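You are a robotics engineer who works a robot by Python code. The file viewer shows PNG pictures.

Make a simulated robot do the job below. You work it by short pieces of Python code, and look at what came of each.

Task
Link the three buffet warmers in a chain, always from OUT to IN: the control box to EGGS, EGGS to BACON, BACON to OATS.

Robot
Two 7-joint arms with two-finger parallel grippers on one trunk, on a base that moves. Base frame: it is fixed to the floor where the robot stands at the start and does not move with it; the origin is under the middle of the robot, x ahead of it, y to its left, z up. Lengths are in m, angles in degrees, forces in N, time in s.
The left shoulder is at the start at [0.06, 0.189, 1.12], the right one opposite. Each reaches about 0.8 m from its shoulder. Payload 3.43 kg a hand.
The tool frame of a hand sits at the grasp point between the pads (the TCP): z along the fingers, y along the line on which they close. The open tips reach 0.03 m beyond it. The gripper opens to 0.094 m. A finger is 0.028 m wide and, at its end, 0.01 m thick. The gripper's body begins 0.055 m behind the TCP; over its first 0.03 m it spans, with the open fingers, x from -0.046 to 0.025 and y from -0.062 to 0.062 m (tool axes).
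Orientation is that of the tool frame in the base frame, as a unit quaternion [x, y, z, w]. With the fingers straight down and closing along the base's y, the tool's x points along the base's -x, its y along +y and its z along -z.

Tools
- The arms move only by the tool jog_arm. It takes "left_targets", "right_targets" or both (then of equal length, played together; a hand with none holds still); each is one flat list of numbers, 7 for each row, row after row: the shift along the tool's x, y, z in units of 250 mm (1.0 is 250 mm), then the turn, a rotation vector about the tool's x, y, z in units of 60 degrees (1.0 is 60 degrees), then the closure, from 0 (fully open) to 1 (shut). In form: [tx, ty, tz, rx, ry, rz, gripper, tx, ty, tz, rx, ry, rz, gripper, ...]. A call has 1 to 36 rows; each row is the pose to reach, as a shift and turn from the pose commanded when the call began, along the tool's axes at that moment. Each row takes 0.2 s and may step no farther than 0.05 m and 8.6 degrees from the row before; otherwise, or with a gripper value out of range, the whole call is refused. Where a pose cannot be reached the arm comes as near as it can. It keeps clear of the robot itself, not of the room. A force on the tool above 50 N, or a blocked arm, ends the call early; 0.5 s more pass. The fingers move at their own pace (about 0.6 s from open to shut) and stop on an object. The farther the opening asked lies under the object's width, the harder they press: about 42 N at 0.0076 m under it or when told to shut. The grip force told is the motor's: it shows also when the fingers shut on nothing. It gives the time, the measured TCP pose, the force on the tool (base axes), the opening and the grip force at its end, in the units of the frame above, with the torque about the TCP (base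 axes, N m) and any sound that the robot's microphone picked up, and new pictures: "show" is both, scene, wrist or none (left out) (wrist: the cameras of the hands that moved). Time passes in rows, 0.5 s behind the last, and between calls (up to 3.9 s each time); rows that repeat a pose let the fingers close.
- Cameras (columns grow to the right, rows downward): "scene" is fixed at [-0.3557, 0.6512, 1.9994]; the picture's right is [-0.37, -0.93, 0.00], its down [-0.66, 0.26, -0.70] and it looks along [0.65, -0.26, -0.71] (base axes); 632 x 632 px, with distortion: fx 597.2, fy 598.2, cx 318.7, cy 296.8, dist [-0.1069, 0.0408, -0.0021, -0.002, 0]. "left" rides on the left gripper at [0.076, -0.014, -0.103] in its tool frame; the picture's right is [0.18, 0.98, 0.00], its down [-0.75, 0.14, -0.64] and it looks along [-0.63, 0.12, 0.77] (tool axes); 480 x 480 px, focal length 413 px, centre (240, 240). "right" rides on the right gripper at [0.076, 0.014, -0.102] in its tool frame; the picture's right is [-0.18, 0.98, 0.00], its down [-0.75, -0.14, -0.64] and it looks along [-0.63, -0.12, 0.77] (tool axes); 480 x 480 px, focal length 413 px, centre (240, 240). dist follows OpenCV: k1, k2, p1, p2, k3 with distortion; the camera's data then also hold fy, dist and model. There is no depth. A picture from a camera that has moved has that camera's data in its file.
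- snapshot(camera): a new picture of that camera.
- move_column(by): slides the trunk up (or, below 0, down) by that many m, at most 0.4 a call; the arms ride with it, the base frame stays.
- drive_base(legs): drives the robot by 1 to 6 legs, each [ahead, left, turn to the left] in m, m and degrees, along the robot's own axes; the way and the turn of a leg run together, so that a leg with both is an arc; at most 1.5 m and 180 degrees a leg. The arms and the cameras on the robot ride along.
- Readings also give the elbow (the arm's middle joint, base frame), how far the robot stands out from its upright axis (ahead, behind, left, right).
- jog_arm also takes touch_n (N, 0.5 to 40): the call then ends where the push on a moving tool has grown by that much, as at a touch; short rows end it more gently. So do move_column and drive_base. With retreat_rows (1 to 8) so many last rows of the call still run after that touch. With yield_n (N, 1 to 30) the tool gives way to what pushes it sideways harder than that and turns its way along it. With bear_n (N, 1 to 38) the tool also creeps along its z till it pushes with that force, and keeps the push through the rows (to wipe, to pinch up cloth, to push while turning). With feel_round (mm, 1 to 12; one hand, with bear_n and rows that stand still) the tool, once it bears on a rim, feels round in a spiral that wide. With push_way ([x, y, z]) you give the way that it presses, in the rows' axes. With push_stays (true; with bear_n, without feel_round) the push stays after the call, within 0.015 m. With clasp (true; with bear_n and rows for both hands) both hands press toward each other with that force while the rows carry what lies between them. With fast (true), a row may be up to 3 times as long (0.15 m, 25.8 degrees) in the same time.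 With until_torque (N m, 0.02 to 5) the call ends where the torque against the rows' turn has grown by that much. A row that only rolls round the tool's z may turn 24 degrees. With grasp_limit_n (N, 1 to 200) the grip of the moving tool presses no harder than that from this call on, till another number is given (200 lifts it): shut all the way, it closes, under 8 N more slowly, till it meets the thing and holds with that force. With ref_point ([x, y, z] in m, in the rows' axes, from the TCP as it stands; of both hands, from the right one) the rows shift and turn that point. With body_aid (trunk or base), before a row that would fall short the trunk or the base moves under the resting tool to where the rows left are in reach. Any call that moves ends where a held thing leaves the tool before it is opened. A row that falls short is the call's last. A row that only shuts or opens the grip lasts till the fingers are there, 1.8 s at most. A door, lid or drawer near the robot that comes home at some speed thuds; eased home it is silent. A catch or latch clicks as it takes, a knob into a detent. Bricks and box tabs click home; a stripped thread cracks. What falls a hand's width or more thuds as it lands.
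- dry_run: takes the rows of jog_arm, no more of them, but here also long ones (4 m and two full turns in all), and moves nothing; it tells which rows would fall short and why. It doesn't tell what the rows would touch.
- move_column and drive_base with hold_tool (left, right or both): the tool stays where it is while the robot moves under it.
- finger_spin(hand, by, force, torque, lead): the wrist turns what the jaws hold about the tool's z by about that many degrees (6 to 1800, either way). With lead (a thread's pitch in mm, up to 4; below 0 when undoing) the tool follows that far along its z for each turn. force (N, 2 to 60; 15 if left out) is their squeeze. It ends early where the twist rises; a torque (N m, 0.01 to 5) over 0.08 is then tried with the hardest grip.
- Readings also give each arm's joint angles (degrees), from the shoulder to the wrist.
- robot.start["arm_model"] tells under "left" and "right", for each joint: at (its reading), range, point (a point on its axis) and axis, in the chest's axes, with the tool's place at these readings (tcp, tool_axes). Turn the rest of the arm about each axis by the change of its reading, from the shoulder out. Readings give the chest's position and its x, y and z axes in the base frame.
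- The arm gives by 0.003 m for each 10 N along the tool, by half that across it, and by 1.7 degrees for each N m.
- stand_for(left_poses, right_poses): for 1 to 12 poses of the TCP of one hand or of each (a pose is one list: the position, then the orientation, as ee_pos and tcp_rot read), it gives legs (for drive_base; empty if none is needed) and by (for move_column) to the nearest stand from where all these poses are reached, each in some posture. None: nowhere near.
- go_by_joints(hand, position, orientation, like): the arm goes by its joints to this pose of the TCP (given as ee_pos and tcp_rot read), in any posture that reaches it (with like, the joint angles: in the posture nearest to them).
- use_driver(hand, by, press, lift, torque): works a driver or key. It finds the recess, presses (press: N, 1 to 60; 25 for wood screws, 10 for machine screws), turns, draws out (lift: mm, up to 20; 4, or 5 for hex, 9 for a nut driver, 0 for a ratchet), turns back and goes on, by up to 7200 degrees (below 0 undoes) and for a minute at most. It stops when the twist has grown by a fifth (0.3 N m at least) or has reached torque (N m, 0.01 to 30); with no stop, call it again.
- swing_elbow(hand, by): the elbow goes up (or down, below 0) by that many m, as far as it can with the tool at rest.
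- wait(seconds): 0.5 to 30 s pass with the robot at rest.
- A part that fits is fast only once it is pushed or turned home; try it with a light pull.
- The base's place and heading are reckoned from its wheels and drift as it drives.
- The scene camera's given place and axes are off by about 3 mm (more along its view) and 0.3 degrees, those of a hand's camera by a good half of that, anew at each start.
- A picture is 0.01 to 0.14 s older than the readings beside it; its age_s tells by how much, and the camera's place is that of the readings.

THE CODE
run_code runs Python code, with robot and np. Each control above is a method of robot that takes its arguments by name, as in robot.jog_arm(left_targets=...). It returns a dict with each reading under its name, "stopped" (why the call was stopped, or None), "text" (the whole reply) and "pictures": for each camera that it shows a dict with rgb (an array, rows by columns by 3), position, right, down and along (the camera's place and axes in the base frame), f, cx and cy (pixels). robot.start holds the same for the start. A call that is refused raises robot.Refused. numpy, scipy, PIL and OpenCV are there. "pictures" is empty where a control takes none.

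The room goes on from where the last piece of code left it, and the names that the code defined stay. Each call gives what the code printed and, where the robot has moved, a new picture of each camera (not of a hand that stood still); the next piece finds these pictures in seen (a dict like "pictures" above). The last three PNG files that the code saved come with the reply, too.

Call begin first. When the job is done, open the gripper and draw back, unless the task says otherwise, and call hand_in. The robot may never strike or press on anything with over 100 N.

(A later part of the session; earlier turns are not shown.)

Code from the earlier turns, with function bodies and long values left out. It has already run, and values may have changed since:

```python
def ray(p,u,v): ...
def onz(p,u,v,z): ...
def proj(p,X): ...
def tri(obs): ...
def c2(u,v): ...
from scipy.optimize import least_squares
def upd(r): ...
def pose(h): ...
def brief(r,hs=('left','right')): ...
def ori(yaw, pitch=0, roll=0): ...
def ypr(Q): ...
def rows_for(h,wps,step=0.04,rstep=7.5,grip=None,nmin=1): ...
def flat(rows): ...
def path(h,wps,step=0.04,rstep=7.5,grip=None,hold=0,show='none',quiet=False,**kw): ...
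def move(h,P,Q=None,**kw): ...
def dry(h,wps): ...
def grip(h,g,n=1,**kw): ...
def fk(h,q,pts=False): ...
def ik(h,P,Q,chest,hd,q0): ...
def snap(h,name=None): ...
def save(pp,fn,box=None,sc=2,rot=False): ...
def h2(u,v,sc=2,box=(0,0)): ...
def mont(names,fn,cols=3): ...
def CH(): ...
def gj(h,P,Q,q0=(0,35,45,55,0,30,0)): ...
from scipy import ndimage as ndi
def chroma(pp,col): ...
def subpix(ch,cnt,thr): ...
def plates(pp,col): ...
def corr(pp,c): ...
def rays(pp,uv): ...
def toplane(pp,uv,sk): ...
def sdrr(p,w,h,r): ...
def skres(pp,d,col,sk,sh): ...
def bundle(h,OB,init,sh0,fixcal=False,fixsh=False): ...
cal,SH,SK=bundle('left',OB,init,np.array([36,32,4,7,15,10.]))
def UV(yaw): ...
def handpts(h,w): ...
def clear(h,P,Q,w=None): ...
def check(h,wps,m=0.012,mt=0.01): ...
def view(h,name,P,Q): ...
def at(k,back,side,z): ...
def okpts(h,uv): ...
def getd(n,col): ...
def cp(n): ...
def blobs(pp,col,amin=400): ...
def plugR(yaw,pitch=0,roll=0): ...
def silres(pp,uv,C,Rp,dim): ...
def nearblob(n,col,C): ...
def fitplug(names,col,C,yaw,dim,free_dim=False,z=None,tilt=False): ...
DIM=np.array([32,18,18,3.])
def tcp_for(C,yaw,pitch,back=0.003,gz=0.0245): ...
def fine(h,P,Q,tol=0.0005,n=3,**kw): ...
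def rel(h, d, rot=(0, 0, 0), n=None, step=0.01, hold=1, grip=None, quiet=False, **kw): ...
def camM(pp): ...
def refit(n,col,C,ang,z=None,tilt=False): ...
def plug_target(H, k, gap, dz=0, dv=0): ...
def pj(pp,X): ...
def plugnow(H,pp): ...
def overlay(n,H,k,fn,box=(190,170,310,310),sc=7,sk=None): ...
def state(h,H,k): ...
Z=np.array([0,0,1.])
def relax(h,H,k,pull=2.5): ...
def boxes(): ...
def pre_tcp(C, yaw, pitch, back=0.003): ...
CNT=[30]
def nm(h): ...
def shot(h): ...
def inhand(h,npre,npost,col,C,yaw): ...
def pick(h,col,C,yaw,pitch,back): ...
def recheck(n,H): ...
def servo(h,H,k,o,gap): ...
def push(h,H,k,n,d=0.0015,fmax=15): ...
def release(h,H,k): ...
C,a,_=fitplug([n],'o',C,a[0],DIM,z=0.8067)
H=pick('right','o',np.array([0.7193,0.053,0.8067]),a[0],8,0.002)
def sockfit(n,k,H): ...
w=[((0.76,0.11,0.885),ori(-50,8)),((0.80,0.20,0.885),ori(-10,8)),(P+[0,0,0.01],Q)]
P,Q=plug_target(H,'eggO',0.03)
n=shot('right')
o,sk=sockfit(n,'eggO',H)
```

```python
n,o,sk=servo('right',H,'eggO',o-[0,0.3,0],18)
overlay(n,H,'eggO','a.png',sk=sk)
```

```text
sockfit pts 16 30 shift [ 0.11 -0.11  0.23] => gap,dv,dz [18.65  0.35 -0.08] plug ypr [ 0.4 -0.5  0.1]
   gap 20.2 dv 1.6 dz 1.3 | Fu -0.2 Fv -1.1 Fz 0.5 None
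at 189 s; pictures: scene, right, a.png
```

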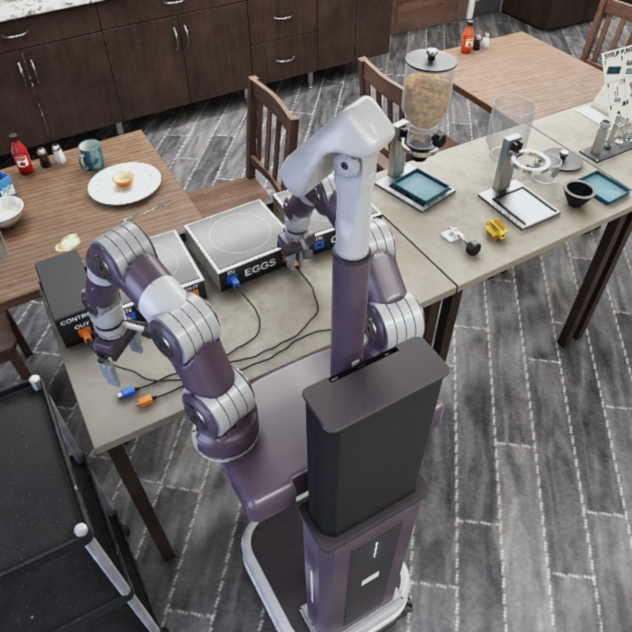

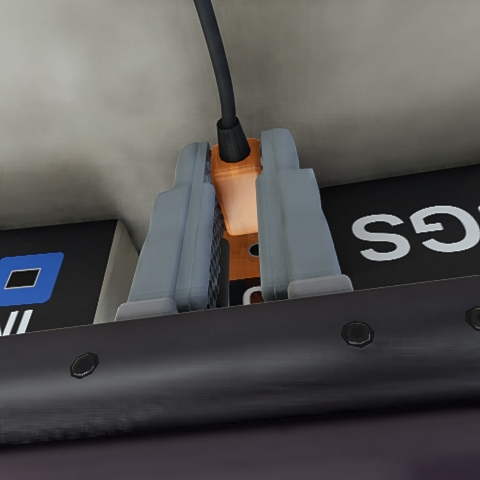

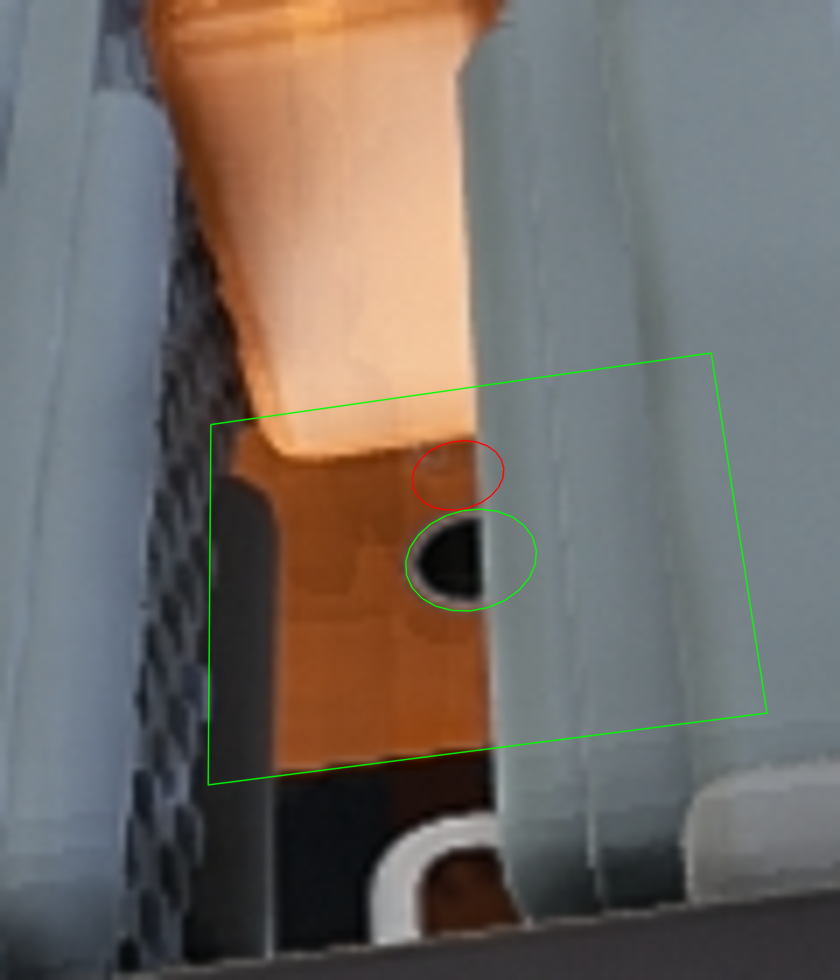

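```python
def insert(h,H,k,o):
    u,v=UV(SK[k][3])
    rel(h,u*(o[0]-15)/1000,quiet=True,hold=2)
    r=rel(h,u*0.012,step=0.001,touch_n=5,quiet=True,hold=2);state(h,H,k)
    ok=push(h,H,k,12,fmax=16);print('snap',ok)
    n=shot(h);overlay(n,H,k,'a.png',box=(185,170,305,310));return ok
ok=insert('right',H,'eggO',o)
```

```text
gap 10.5 dv 1.2 dz -0.1 | Fu 0.2 Fv -1.3 Fz 0.2 stopped in row 8 (right hand): the force on the tool changed by as much as was asked; the commanded pose now lies on the row's line, as far along as the tool got
    ["stopped in row 8 (right hand): the force on the tool changed by as much as was asked; the commanded pose now lies on the row's line, as far along as the tool got"]
   gap 10.4 dv 1.5 dz 0.0 | Fu -2.0 Fv -4.4 Fz 0.6 None
   gap 10.0 dv 1.5 dz 0.1 | Fu -2.4 Fv -3.7 Fz 0.6 None
   gap 8.1 dv 0.8 dz -0.5 | Fu -3.7 Fv -4.4 Fz -0.6 None
   gap 8.5 dv 0.4 dz -0.4 | Fu -6.9 Fv -2.8 Fz 0.2 None
   gap 6.9 dv 1.9 dz -0.9 | Fu -7.1 Fv -3.1 Fz -1.3 None
   gap 5.2 dv 0.8 dz 0.3 | Fu -9.4 Fv -3.4 Fz 1.0 None
   gap 4.7 dv 0.8 dz 0.2 | Fu -11.2 Fv -4.0 Fz 4.2 None
   gap 5.6 dv 1.4 dz 0.2 | Fu -13.7 Fv -2.4 Fz 2.9 None
   gap 2.2 dv 1.3 dz 0.2 | Fu -9.4 Fv -4.9 Fz 3.8 None
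    ['heard: snap']
   gap 1.9 dv 1.2 dz 0.2 | Fu -12.0 Fv -1.8 Fz 3.2 None
   gap 1.9 dv 1.2 dz 0.2 | Fu -11.4 Fv -1.7 Fz 3.0 None
   gap 1.9 dv 1.3 dz 0.2 | Fu -13.3 Fv -3.0 Fz 1.6 None
snap True
at 205 s; pictures: scene, right, a.png
```

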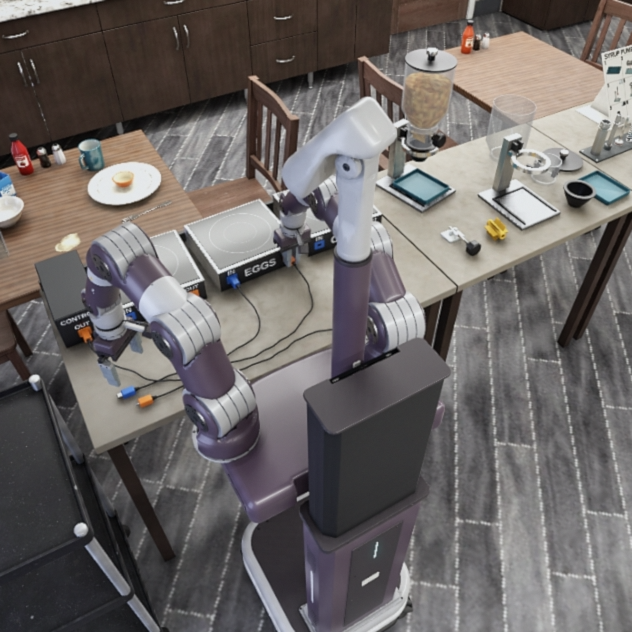

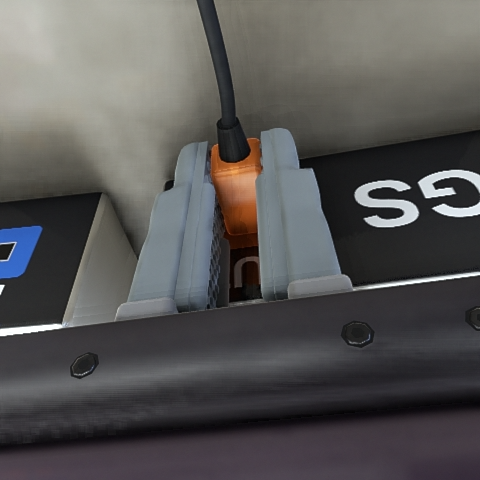

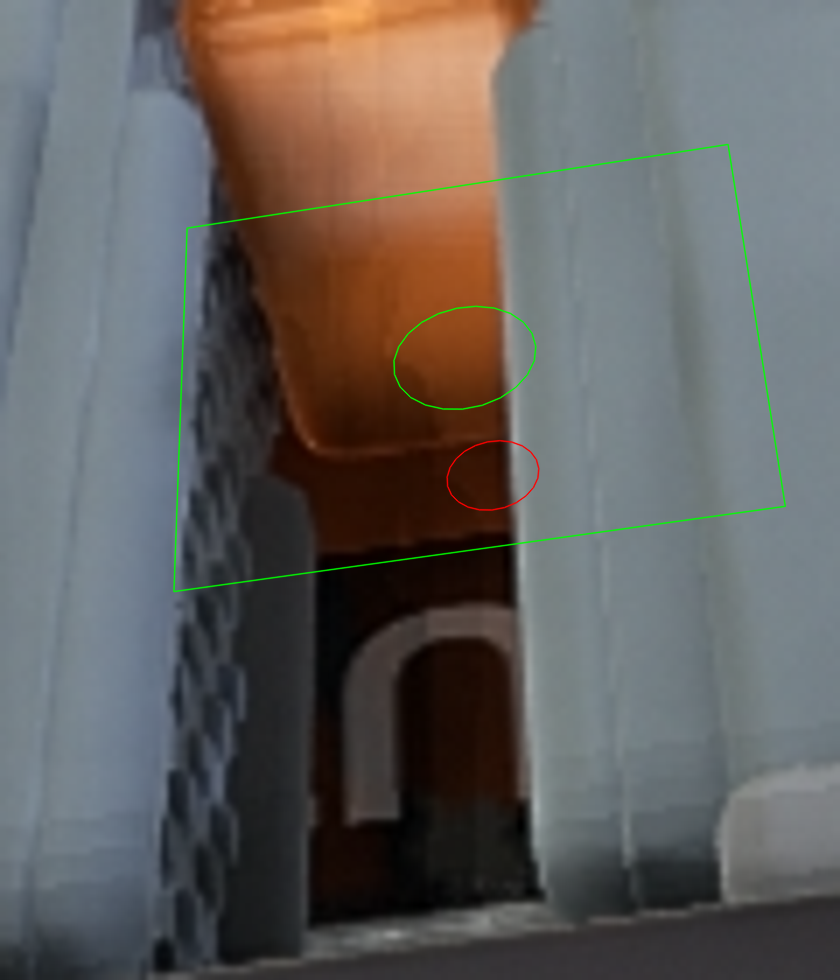

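```python
release('right',H,'eggO')
move('right',(0.80,0.20,0.93),ori(5,6),grip=0,quiet=True)
view('right','r80',(0.66,0.04,0.92),ori(-30,0))
view('left','l80',(0.62,0.76,0.885),ori(50,0))
view('left','l81',(0.612,0.77,0.88),ori(98,3))
mont(['l80','l81','r80'],'b.png',3)
```

```text
gap 1.8 dv 1.3 dz 0.2 | Fu -8.7 Fv -2.6 Fz 0.6 None
   gap 1.8 dv 1.2 dz 0.1 | Fu -5.6 Fv -2.4 Fz 1.4 None
   gap 1.8 dv 1.2 dz 0.0 | Fu 0.2 Fv -1.4 Fz -1.8 None
   gap 1.8 dv 1.2 dz -0.1 | Fu 4.4 Fv -0.9 Fz -2.1 None
   gap 1.9 dv 1.3 dz -0.1 | Fu 1.7 Fv -3.2 Fz -3.1 None
t 211.6 stopped: None
  right [0.8814 0.248  0.8584] ypr [ 9.9  7.9 -0.2] F [0.5, 0.2, 0.6] M [-0.02, 0.02, -0.01] w 0.0468 g 0.0 q [5.3, 55.5, 14.9, 63.9, 1.2, 37.7, -7.7]
t 213.0 stopped: None
  right [0.8605 0.2455 0.9048] ypr [ 9.9  7.9 -0.2] F [0.0, -0.2, 0.9] M [0.04, -0.01, 0.0] w 0.0468 g 0.1 q [5.5, 45.6, 16.4, 71.8, 1.2, 38.1, -7.9]
r80 [0.6615 0.0393 0.9203] [-30.   -0.5   0.1] [37.4, 21.4, 27.0, 101.5, 0.1, 30.5, 1.0] ((0.1084, 'eggI'), 0.09)
l80 [0.6213 0.7624 0.8872] [50.2  0.2  0.2] [18.8, 26.0, 30.1, 97.2, -0.4, 26.4, 23.4] ((0.1421, 'ctlO'), 0.055)
l81 [0.6104 0.7685 0.8793] [98.1  2.7 -0.2] [19.4, 25.1, 32.4, 97.6, -6.2, 23.9, 76.0] ((0.1403, 'ctlO'), 0.0493)
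at 219 s; pictures: scene, right, left, a.png, b.png
```

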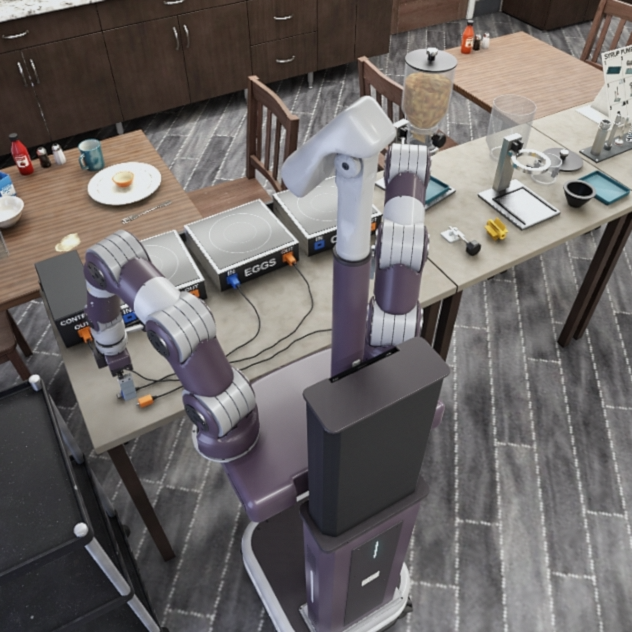

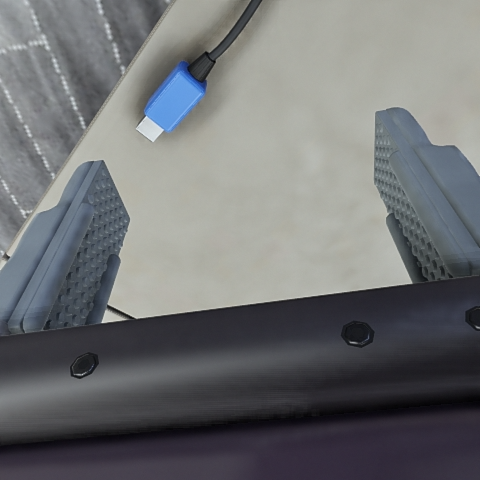

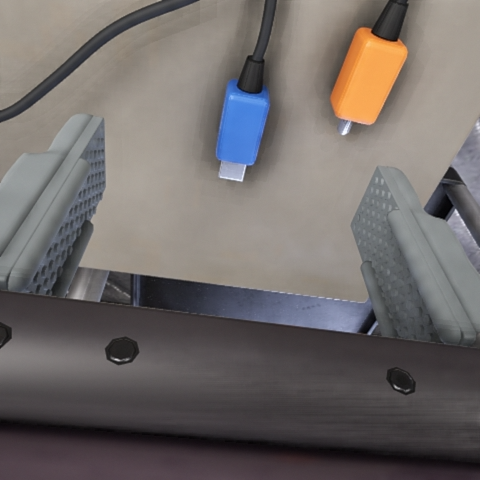

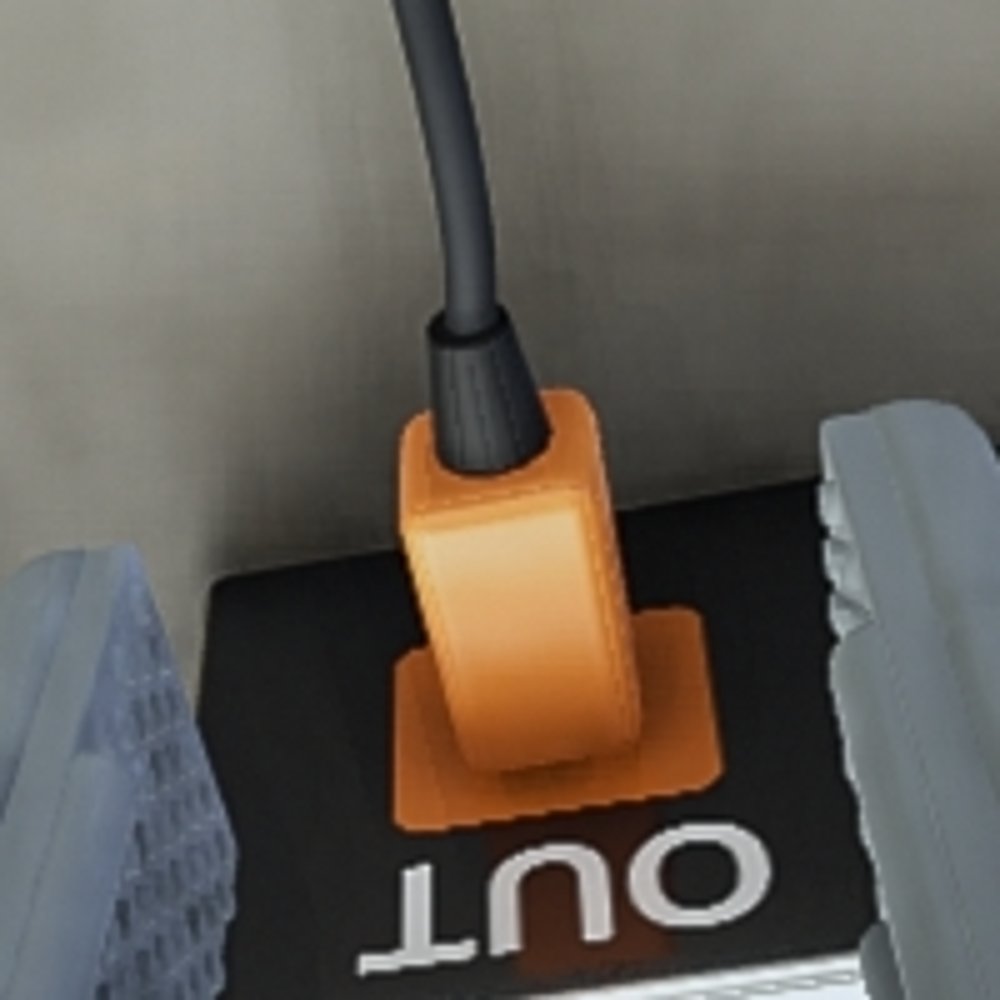

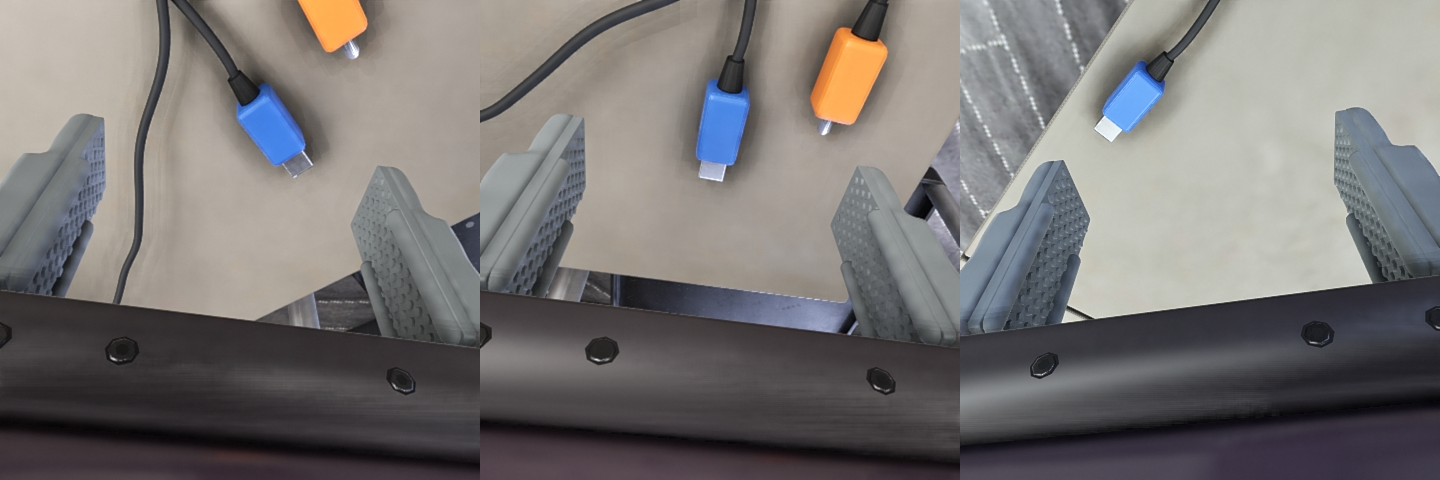

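```python
C,a,_=fitplug(['l80','l81'],'b',(0.608,0.7735,0.807),98,DIM)
P,Q=pre_tcp(C,a[0],8,0.002)
move('left',P+[0,0,0.03],Q,grip=0.56,hold=3)
CNT[0]=90
n=shot('left')
C2,a2,_=fitplug([n],'b',C,a[0],DIM,z=0.807)
H=pick('left','b',np.r_[(C[:2]+C2[:2])/2,0.807],(a[0]+a2[0])/2,8,0.002)
```

```text
b C [607.5 771.  804.6] ypr [97.5 -0.  -0. ] dim [32. 18. 18.  3.] rms 0.107
t 220.0 stopped: None
  left [0.6068 0.7668 0.8617] ypr [97.   8.1  0.2] F [1.3, 0.0, -0.1] M [0.02, 0.0, 0.01] w 0.0412 g 0.0 q [16.1, 25.3, 36.5, 96.5, -22.4, 20.7, 93.4]
b C [606.4 771.8 807. ] ypr [97.8 -0.  -0. ] dim [32. 18. 18.  3.] rms 0.081
t 221.1 stopped: None
  left [0.6068 0.7629 0.8383] ypr [98.   8.  -0.1] F [-0.6, -0.3, -0.1] M [0.01, 0.03, 0.03] w 0.0412 g 0.0 q [15.8, 28.0, 39.0, 94.0, -24.8, 18.1, 97.3]
t 223.2 stopped: stopped in row 8 (left hand): the force on the tool changed by as much as was asked; the commanded pose now lies on the row's line, as far along as the tool got
  left [0.6088 0.763  0.8319] ypr [98.   8.  -0.1] F [0.2, 0.4, 0.2] M [-0.04, 0.02, -0.02] w 0.0412 g 0.0 q [15.9, 29.1, 39.4, 93.0, -25.4, 17.7, 97.8]
t 224.5 stopped: None
  left [0.6091 0.7636 0.8313] ypr [98.   8.  -0.1] F [0.5, -0.1, 0.5] M [-0.02, 0.02, 0.01] w 0.023 g 0.0 q [15.8, 28.9, 39.5, 93.1, -25.5, 17.8, 98.0]
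t 225.3 stopped: None
  left [0.6091 0.7639 0.8315] ypr [98.1  7.9  0. ] F [0.3, -0.3, 0.6] M [0.0, -0.03, 0.02] w 0.017 g 41.2 q [15.8, 28.9, 39.4, 93.1, -25.4, 17.9, 97.9]
t 226.6 stopped: None
  left [0.6092 0.7644 0.8716] ypr [98.1  7.9  0. ] F [0.0, 0.0, -0.2] M [-0.02, 0.01, 0.01] w 0.017 g 42.1 q [15.8, 23.8, 36.0, 97.2, -20.5, 22.1, 92.8]
b C [606.5 771.1 806.5] ypr [98.1 -0.   0. ] dim [32. 18. 18.  3.] rms 0.137
refit [-0.63 -0.16 -0.07  0.55 -0.   -0.  ] used 103 of 141
plug in tool [-3.6  2.7 25.4] ang [98.1 -0.  -0. ] [98.1  7.9  0. ]
at 227 s; pictures: scene, left, a.png
```

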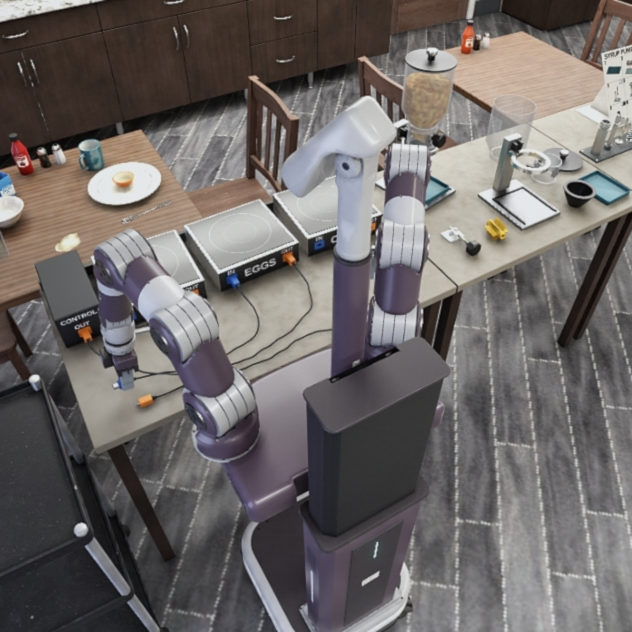

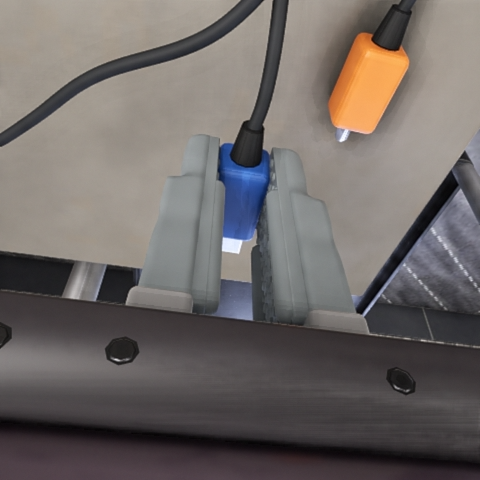

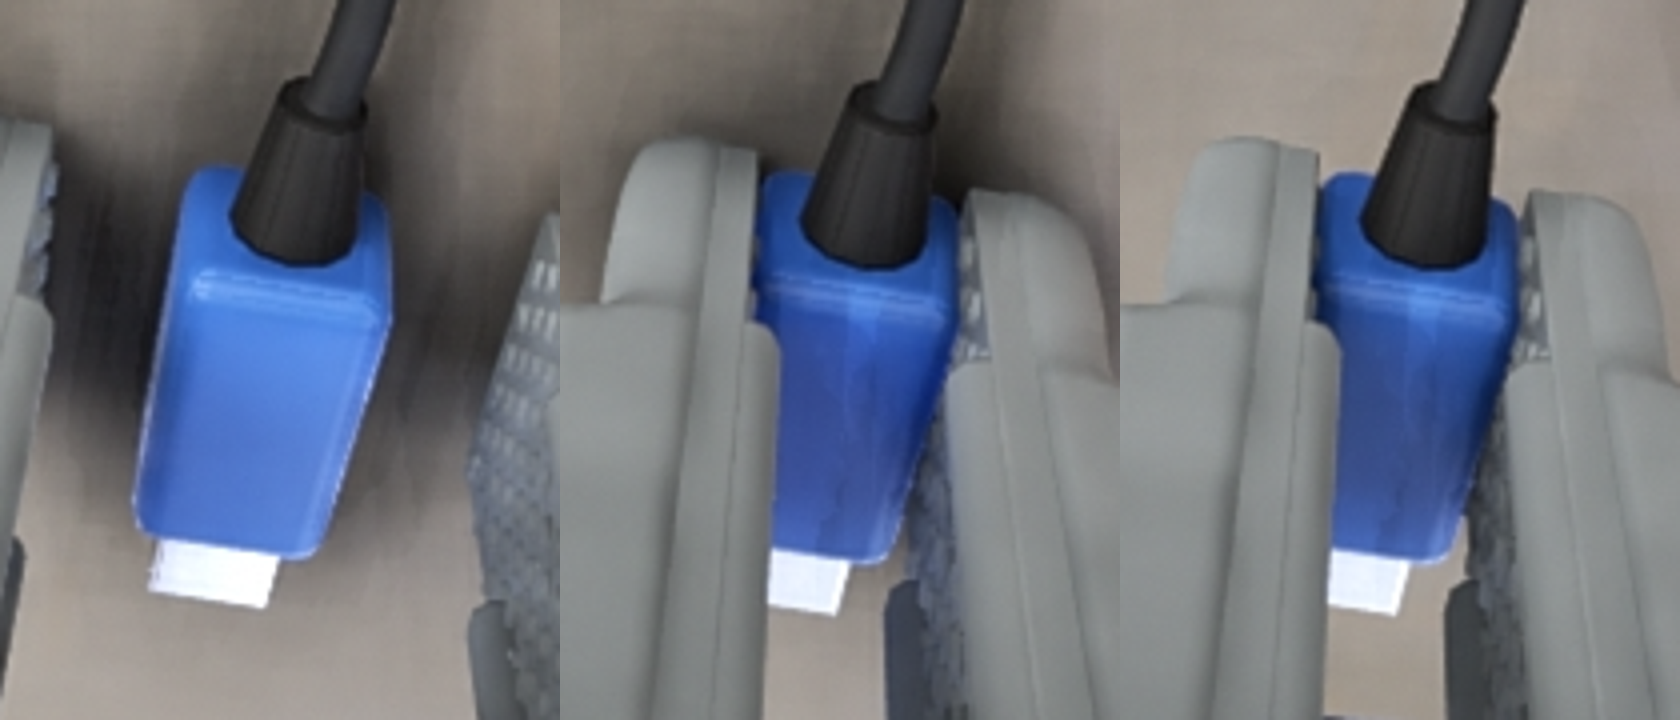

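```python
P,Q=plug_target(H,'bacI',0.06)
w=[((0.64,0.74,0.895),ori(65,6)),((0.69,0.72,0.895),ori(20,6)),(P+[0,0,0.02],Q)]
print(check('left',w))
path('left',w,step=0.012,rstep=4.5,hold=2)
```

```text
((0.0579, 'ctlO'), 0.0423)
t 232.2 stopped: None
  left [0.7501 0.7138 0.8787] ypr [ 6.5  8.1 -0.1] F [-0.5, -0.2, 0.8] M [0.03, 0.0, -0.02] w 0.017 g 41.6 q [7.2, 40.6, 21.7, 80.9, 2.7, 28.7, -11.4]
at 232 s; pictures: scene, left
```

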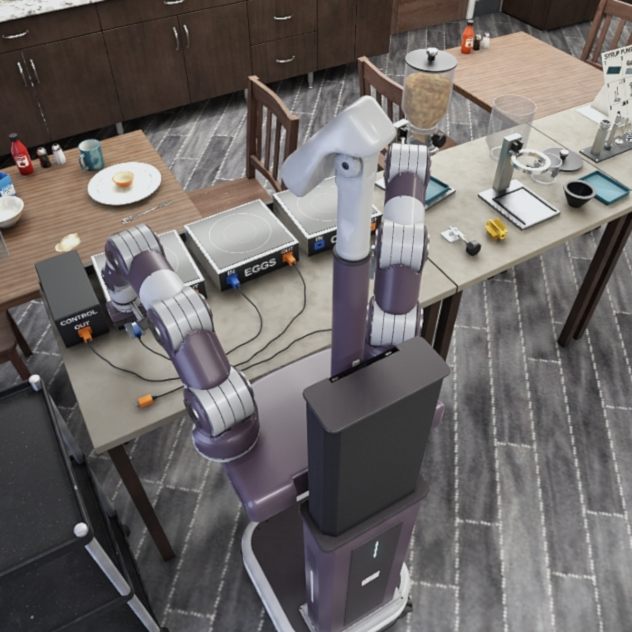

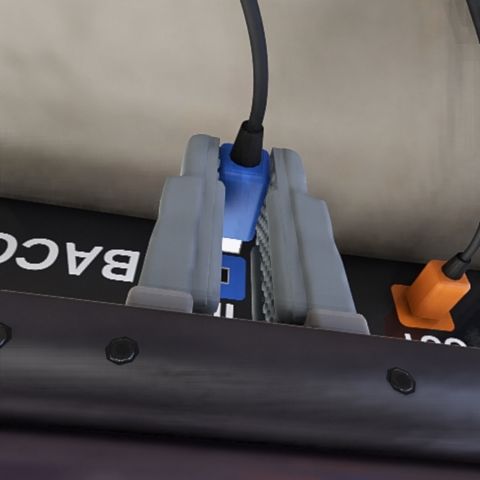

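```python
LT=0.012
P,Q=plug_target(H,'bacI',0.033)
move('left',P,Q,hold=3,step=0.01)
n=shot('left');o,sk=sockfit(n,'bacI',H);state('left',H,'bacI');overlay(n,H,'bacI','a.png',box=(180,180,300,320),sk=sk)
if abs(o[1])<4 and abs(o[2])<4:
    n,o,sk=servo('left',H,'bacI',o,22);overlay(n,H,'bacI','b.png',box=(180,180,300,320),sk=sk)
```

```text
t 233.6 stopped: None
  left [0.778  0.7208 0.8573] ypr [6.6 7.8 0.1] F [0.1, 0.6, 0.2] M [-0.02, 0.0, 0.0] w 0.017 g 41.7 q [7.0, 48.9, 19.1, 72.3, 2.3, 31.8, -10.8]
sockfit pts 22 28 shift [-0.1  -0.84 -0.54] => gap,dv,dz [32.13  0.84 -0.99] plug ypr [ 0.  -0.   0.1]
   gap 32.0 dv 2.6 dz -0.6 | Fu 0.2 Fv 0.6 Fz 0.2 None
sockfit pts 15 29 shift [-0.71 -0.53 -0.94] => gap,dv,dz [22.14 -0.86 -1.3 ] plug ypr [0.1 0.2 0.1]
   gap 23.2 dv 0.5 dz -0.1 | Fu -0.9 Fv -0.2 Fz -0.1 None
at 235 s; pictures: scene, left, a.png, b.png
```

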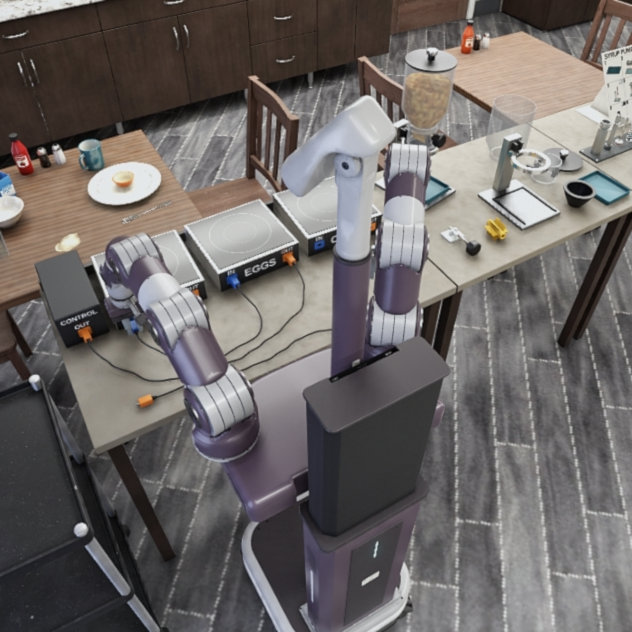

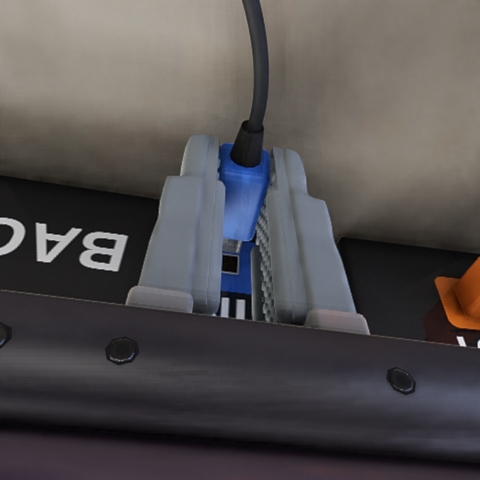

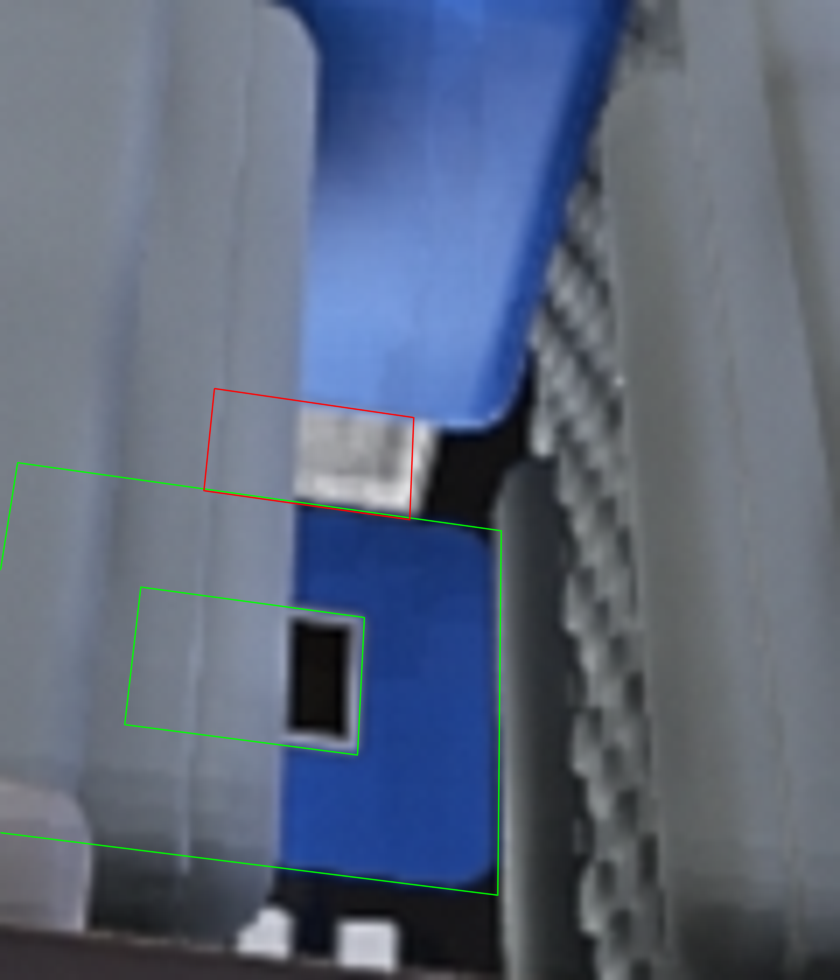

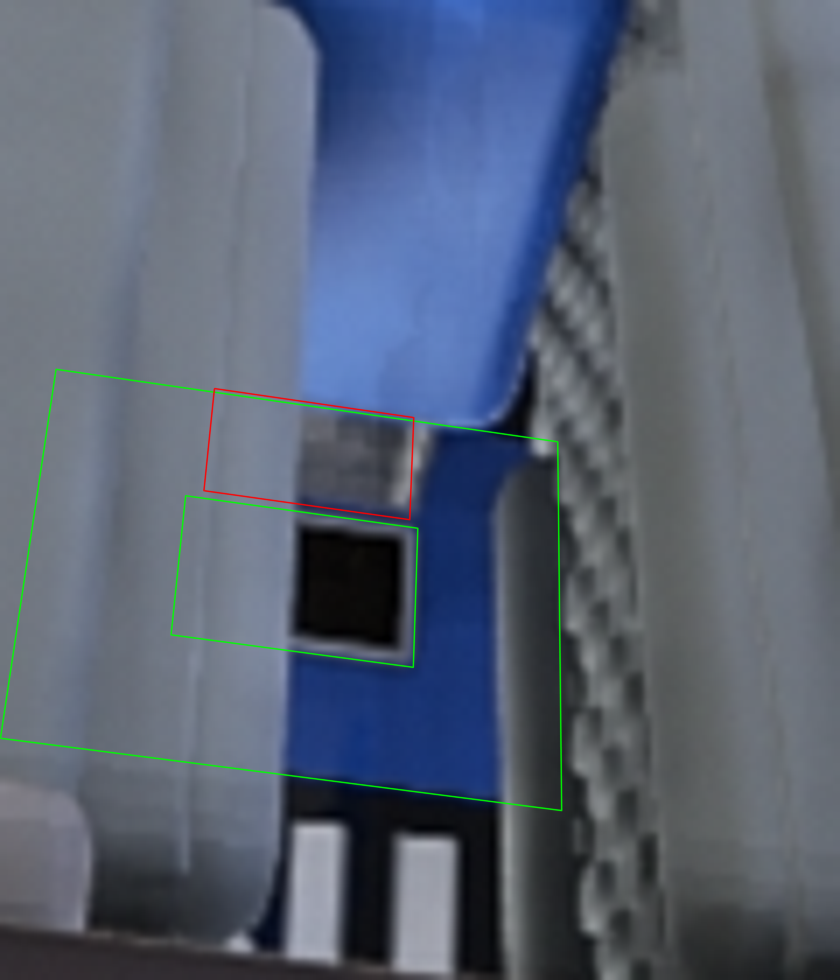

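```python
n,o,sk=servo('left',H,'bacI',o+[0,0.4,0.1],18);overlay(n,H,'bacI','b.png',box=(180,180,300,320),sk=sk)
```

```text
sockfit pts 16 21 shift [ 0.3  -1.06  0.34] => gap,dv,dz [19.57 -0.94  1.48] plug ypr [0.  0.1 0. ]
   gap 19.7 dv -0.6 dz 2.4 | Fu -0.2 Fv -0.6 Fz 0.0 None
at 236 s; pictures: scene, left, b.png
```

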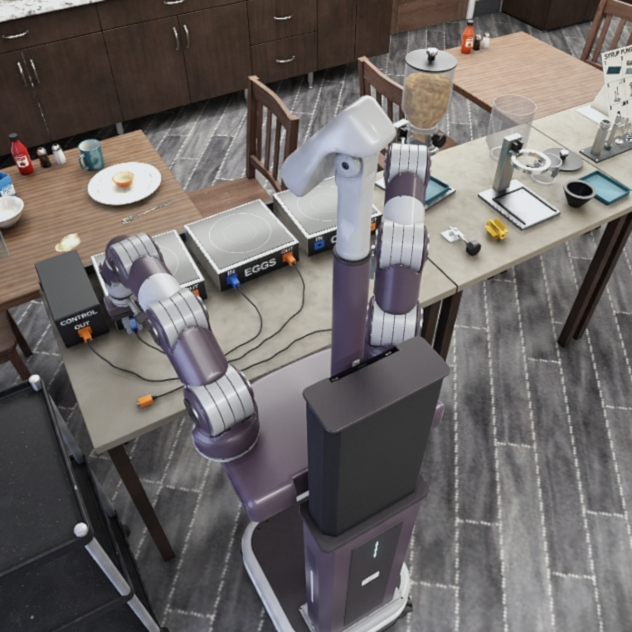

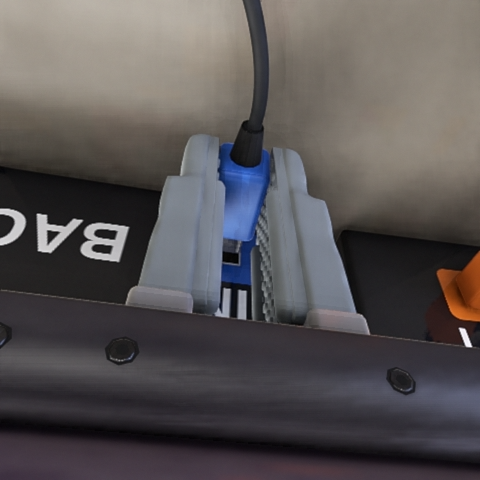

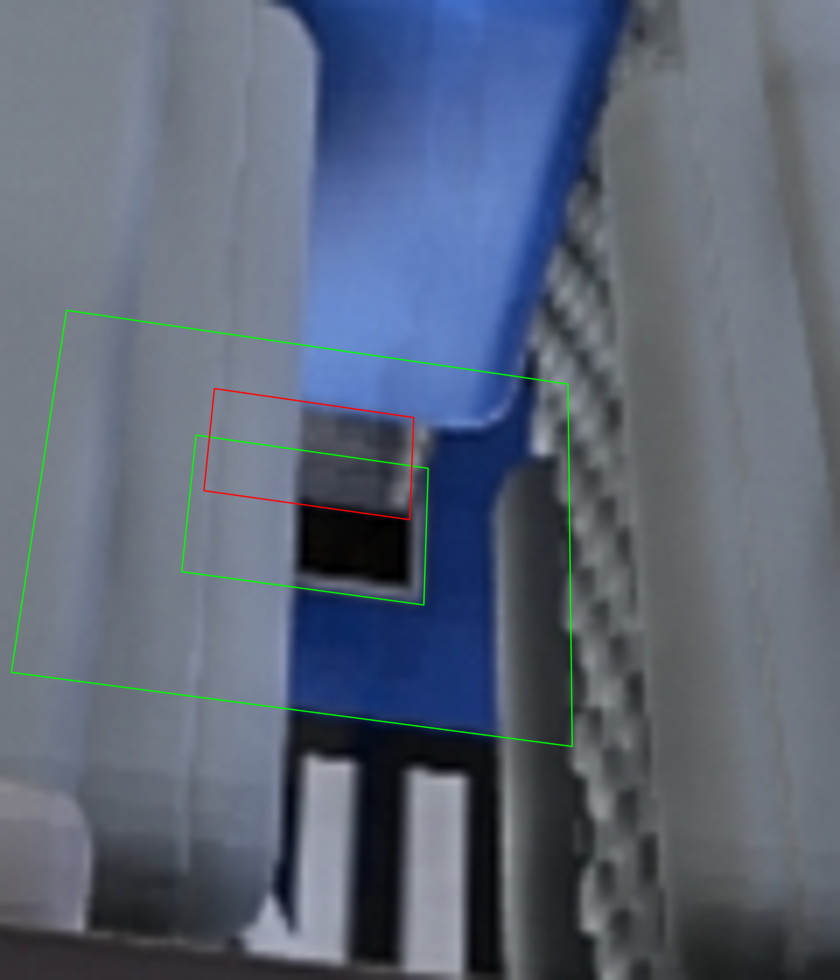

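```python
u,v=UV(SK['bacI'][3])
rel('left',v*0.0003-Z*0.0005,quiet=True,hold=1)
ok=insert('left',H,'bacI',[18.7,0,0])
```

```text
gap 8.9 dv -0.5 dz 0.2 | Fu -0.3 Fv 1.5 Fz -0.1 stopped in row 10 (left hand): the force on the tool changed by as much as was asked; the commanded pose now lies on the row's line, as far along as the tool got
    ["stopped in row 10 (left hand): the force on the tool changed by as much as was asked; the commanded pose now lies on the row's line, as far along as the tool got"]
   gap 9.0 dv -0.3 dz 0.5 | Fu -3.9 Fv 2.1 Fz -1.5 None
   gap 7.8 dv -0.0 dz 0.5 | Fu -4.3 Fv 3.4 Fz -1.5 None
   gap 6.9 dv 0.5 dz 1.8 | Fu -4.1 Fv 0.8 Fz -2.6 None
   gap 7.2 dv 0.2 dz 2.1 | Fu -7.6 Fv 2.0 Fz -1.2 None
   gap 6.7 dv 0.4 dz 2.2 | Fu -8.1 Fv 0.4 Fz -1.1 None
   gap 6.3 dv -0.5 dz 1.8 | Fu -9.9 Fv -0.1 Fz 0.0 None
   gap 3.7 dv 1.2 dz 1.6 | Fu -13.1 Fv -0.0 Fz 1.5 None
   gap 2.2 dv 0.5 dz 0.3 | Fu -9.1 Fv 2.5 Fz 0.5 None
    ['heard: snap']
   gap 0.2 dv 0.7 dz 1.1 | Fu -9.8 Fv 2.0 Fz -0.5 None
   gap 0.1 dv 0.8 dz 1.1 | Fu -10.9 Fv 3.6 Fz 0.0 None
   gap -0.0 dv 0.8 dz 1.1 | Fu -11.7 Fv 2.5 Fz 0.7 None
   gap 0.1 dv 0.7 dz 1.0 | Fu -14.8 Fv 2.9 Fz 1.1 None
snap True
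at 253 s; pictures: scene, left, a.png
```

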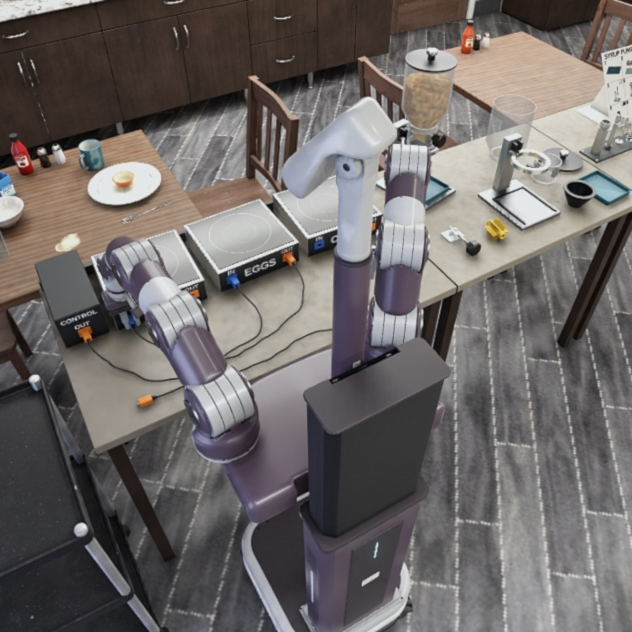

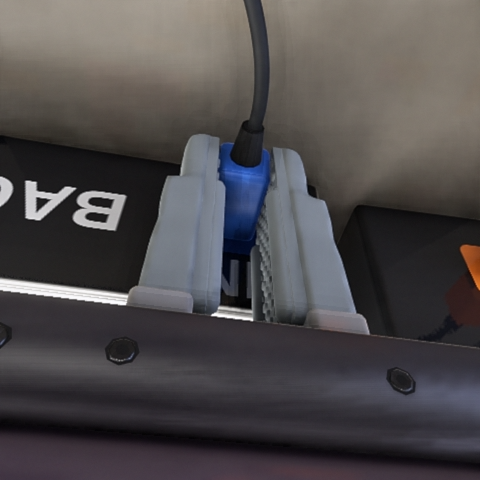

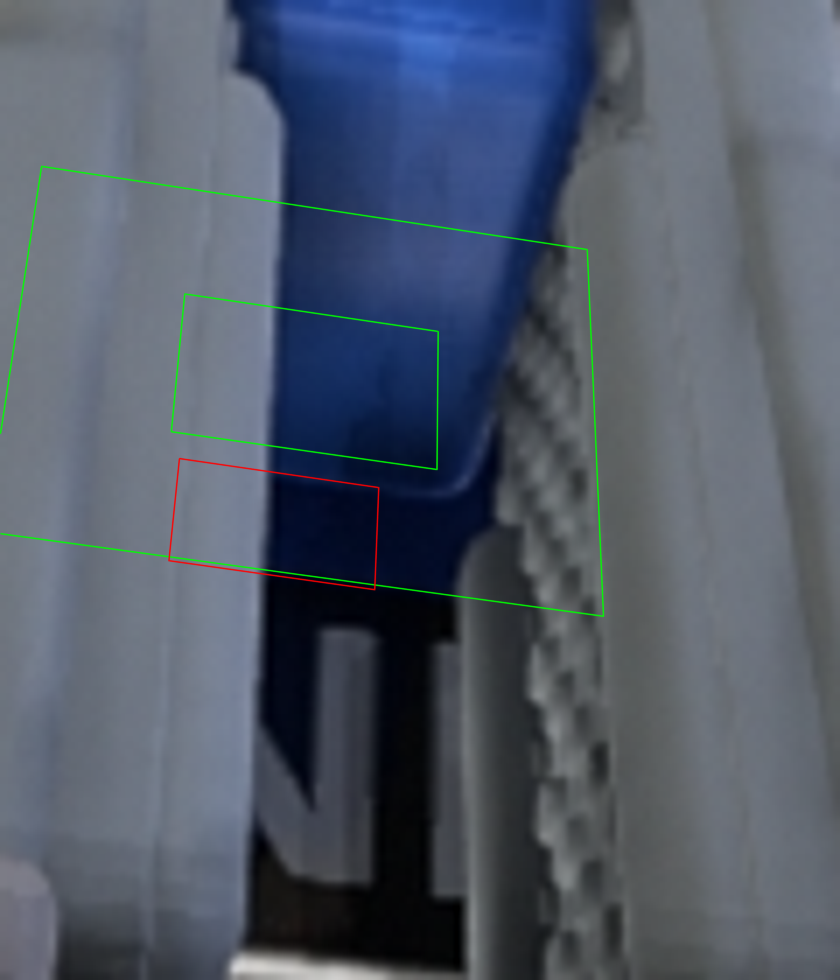

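```python
release('left',H,'bacI')
move('left',(0.74,0.71,0.94),ori(6,5),grip=0,quiet=True)
view('left','l110',(0.60,0.58,1.02),ori(8,-10))
view('left','l111',(0.50,0.80,0.97),ori(30,0))
view('right','r110',(0.64,0.025,0.885),ori(-40,0))
view('right','r111',(0.635,0.02,0.88),ori(-80,3))
mont(['l110','l111','r110','r111'],'b.png',2)
```

```text
gap -0.0 dv 0.7 dz 1.1 | Fu -12.1 Fv 3.8 Fz -0.9 None
   gap 0.0 dv 0.8 dz 1.0 | Fu -6.9 Fv 2.6 Fz 0.0 None
   gap -0.0 dv 0.8 dz 0.9 | Fu -2.7 Fv 0.0 Fz -0.1 None
   gap 0.0 dv 0.8 dz 0.8 | Fu 2.5 Fv 1.9 Fz -3.1 None
   gap 0.0 dv 0.8 dz 0.8 | Fu 1.0 Fv -0.7 Fz -3.0 None
t 259.5 stopped: None
  left [0.8108 0.7226 0.861 ] ypr [ 6.2  7.9 -0.2] F [-0.6, 0.4, 0.1] M [-0.01, -0.01, 0.01] w 0.0467 g 0.0 q [6.3, 55.6, 14.7, 63.5, 2.0, 38.3, -10.0]
t 261.1 stopped: None
  left [0.7893 0.7188 0.9034] ypr [ 6.1  7.9 -0.2] F [0.2, 0.2, -0.7] M [0.02, 0.01, -0.03] w 0.0467 g 0.0 q [6.6, 45.8, 16.4, 71.6, 2.1, 38.4, -10.3]
l110 [0.6015 0.5786 1.0184] [  7.9 -10.1   0.1] [-9.5, 10.1, 20.2, 105.9, 1.7, 53.8, 7.9] ((0.1017, 'bacI'), 0.1191)
l111 [0.5    0.7993 0.9709] [30.  -0.2 -0.2] [36.5, 5.0, 28.2, 115.5, 0.4, 31.7, -15.2] ((0.2616, 'bacI'), 0.14)
r110 [0.6388 0.0249 0.8849] [-40.2  -0.2   0.2] [41.3, 24.0, 30.5, 102.2, 0.5, 23.5, 6.7] ((0.218, 'oatI'), 0.055)
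r111 [0.6366 0.0189 0.881 ] [-79.8   3.2  -0.1] [40.8, 22.9, 32.7, 102.3, -6.9, 20.1, 53.9] ((0.2241, 'oatI'), 0.0493)
at 270 s; pictures: scene, right, left, a.png, b.png
```

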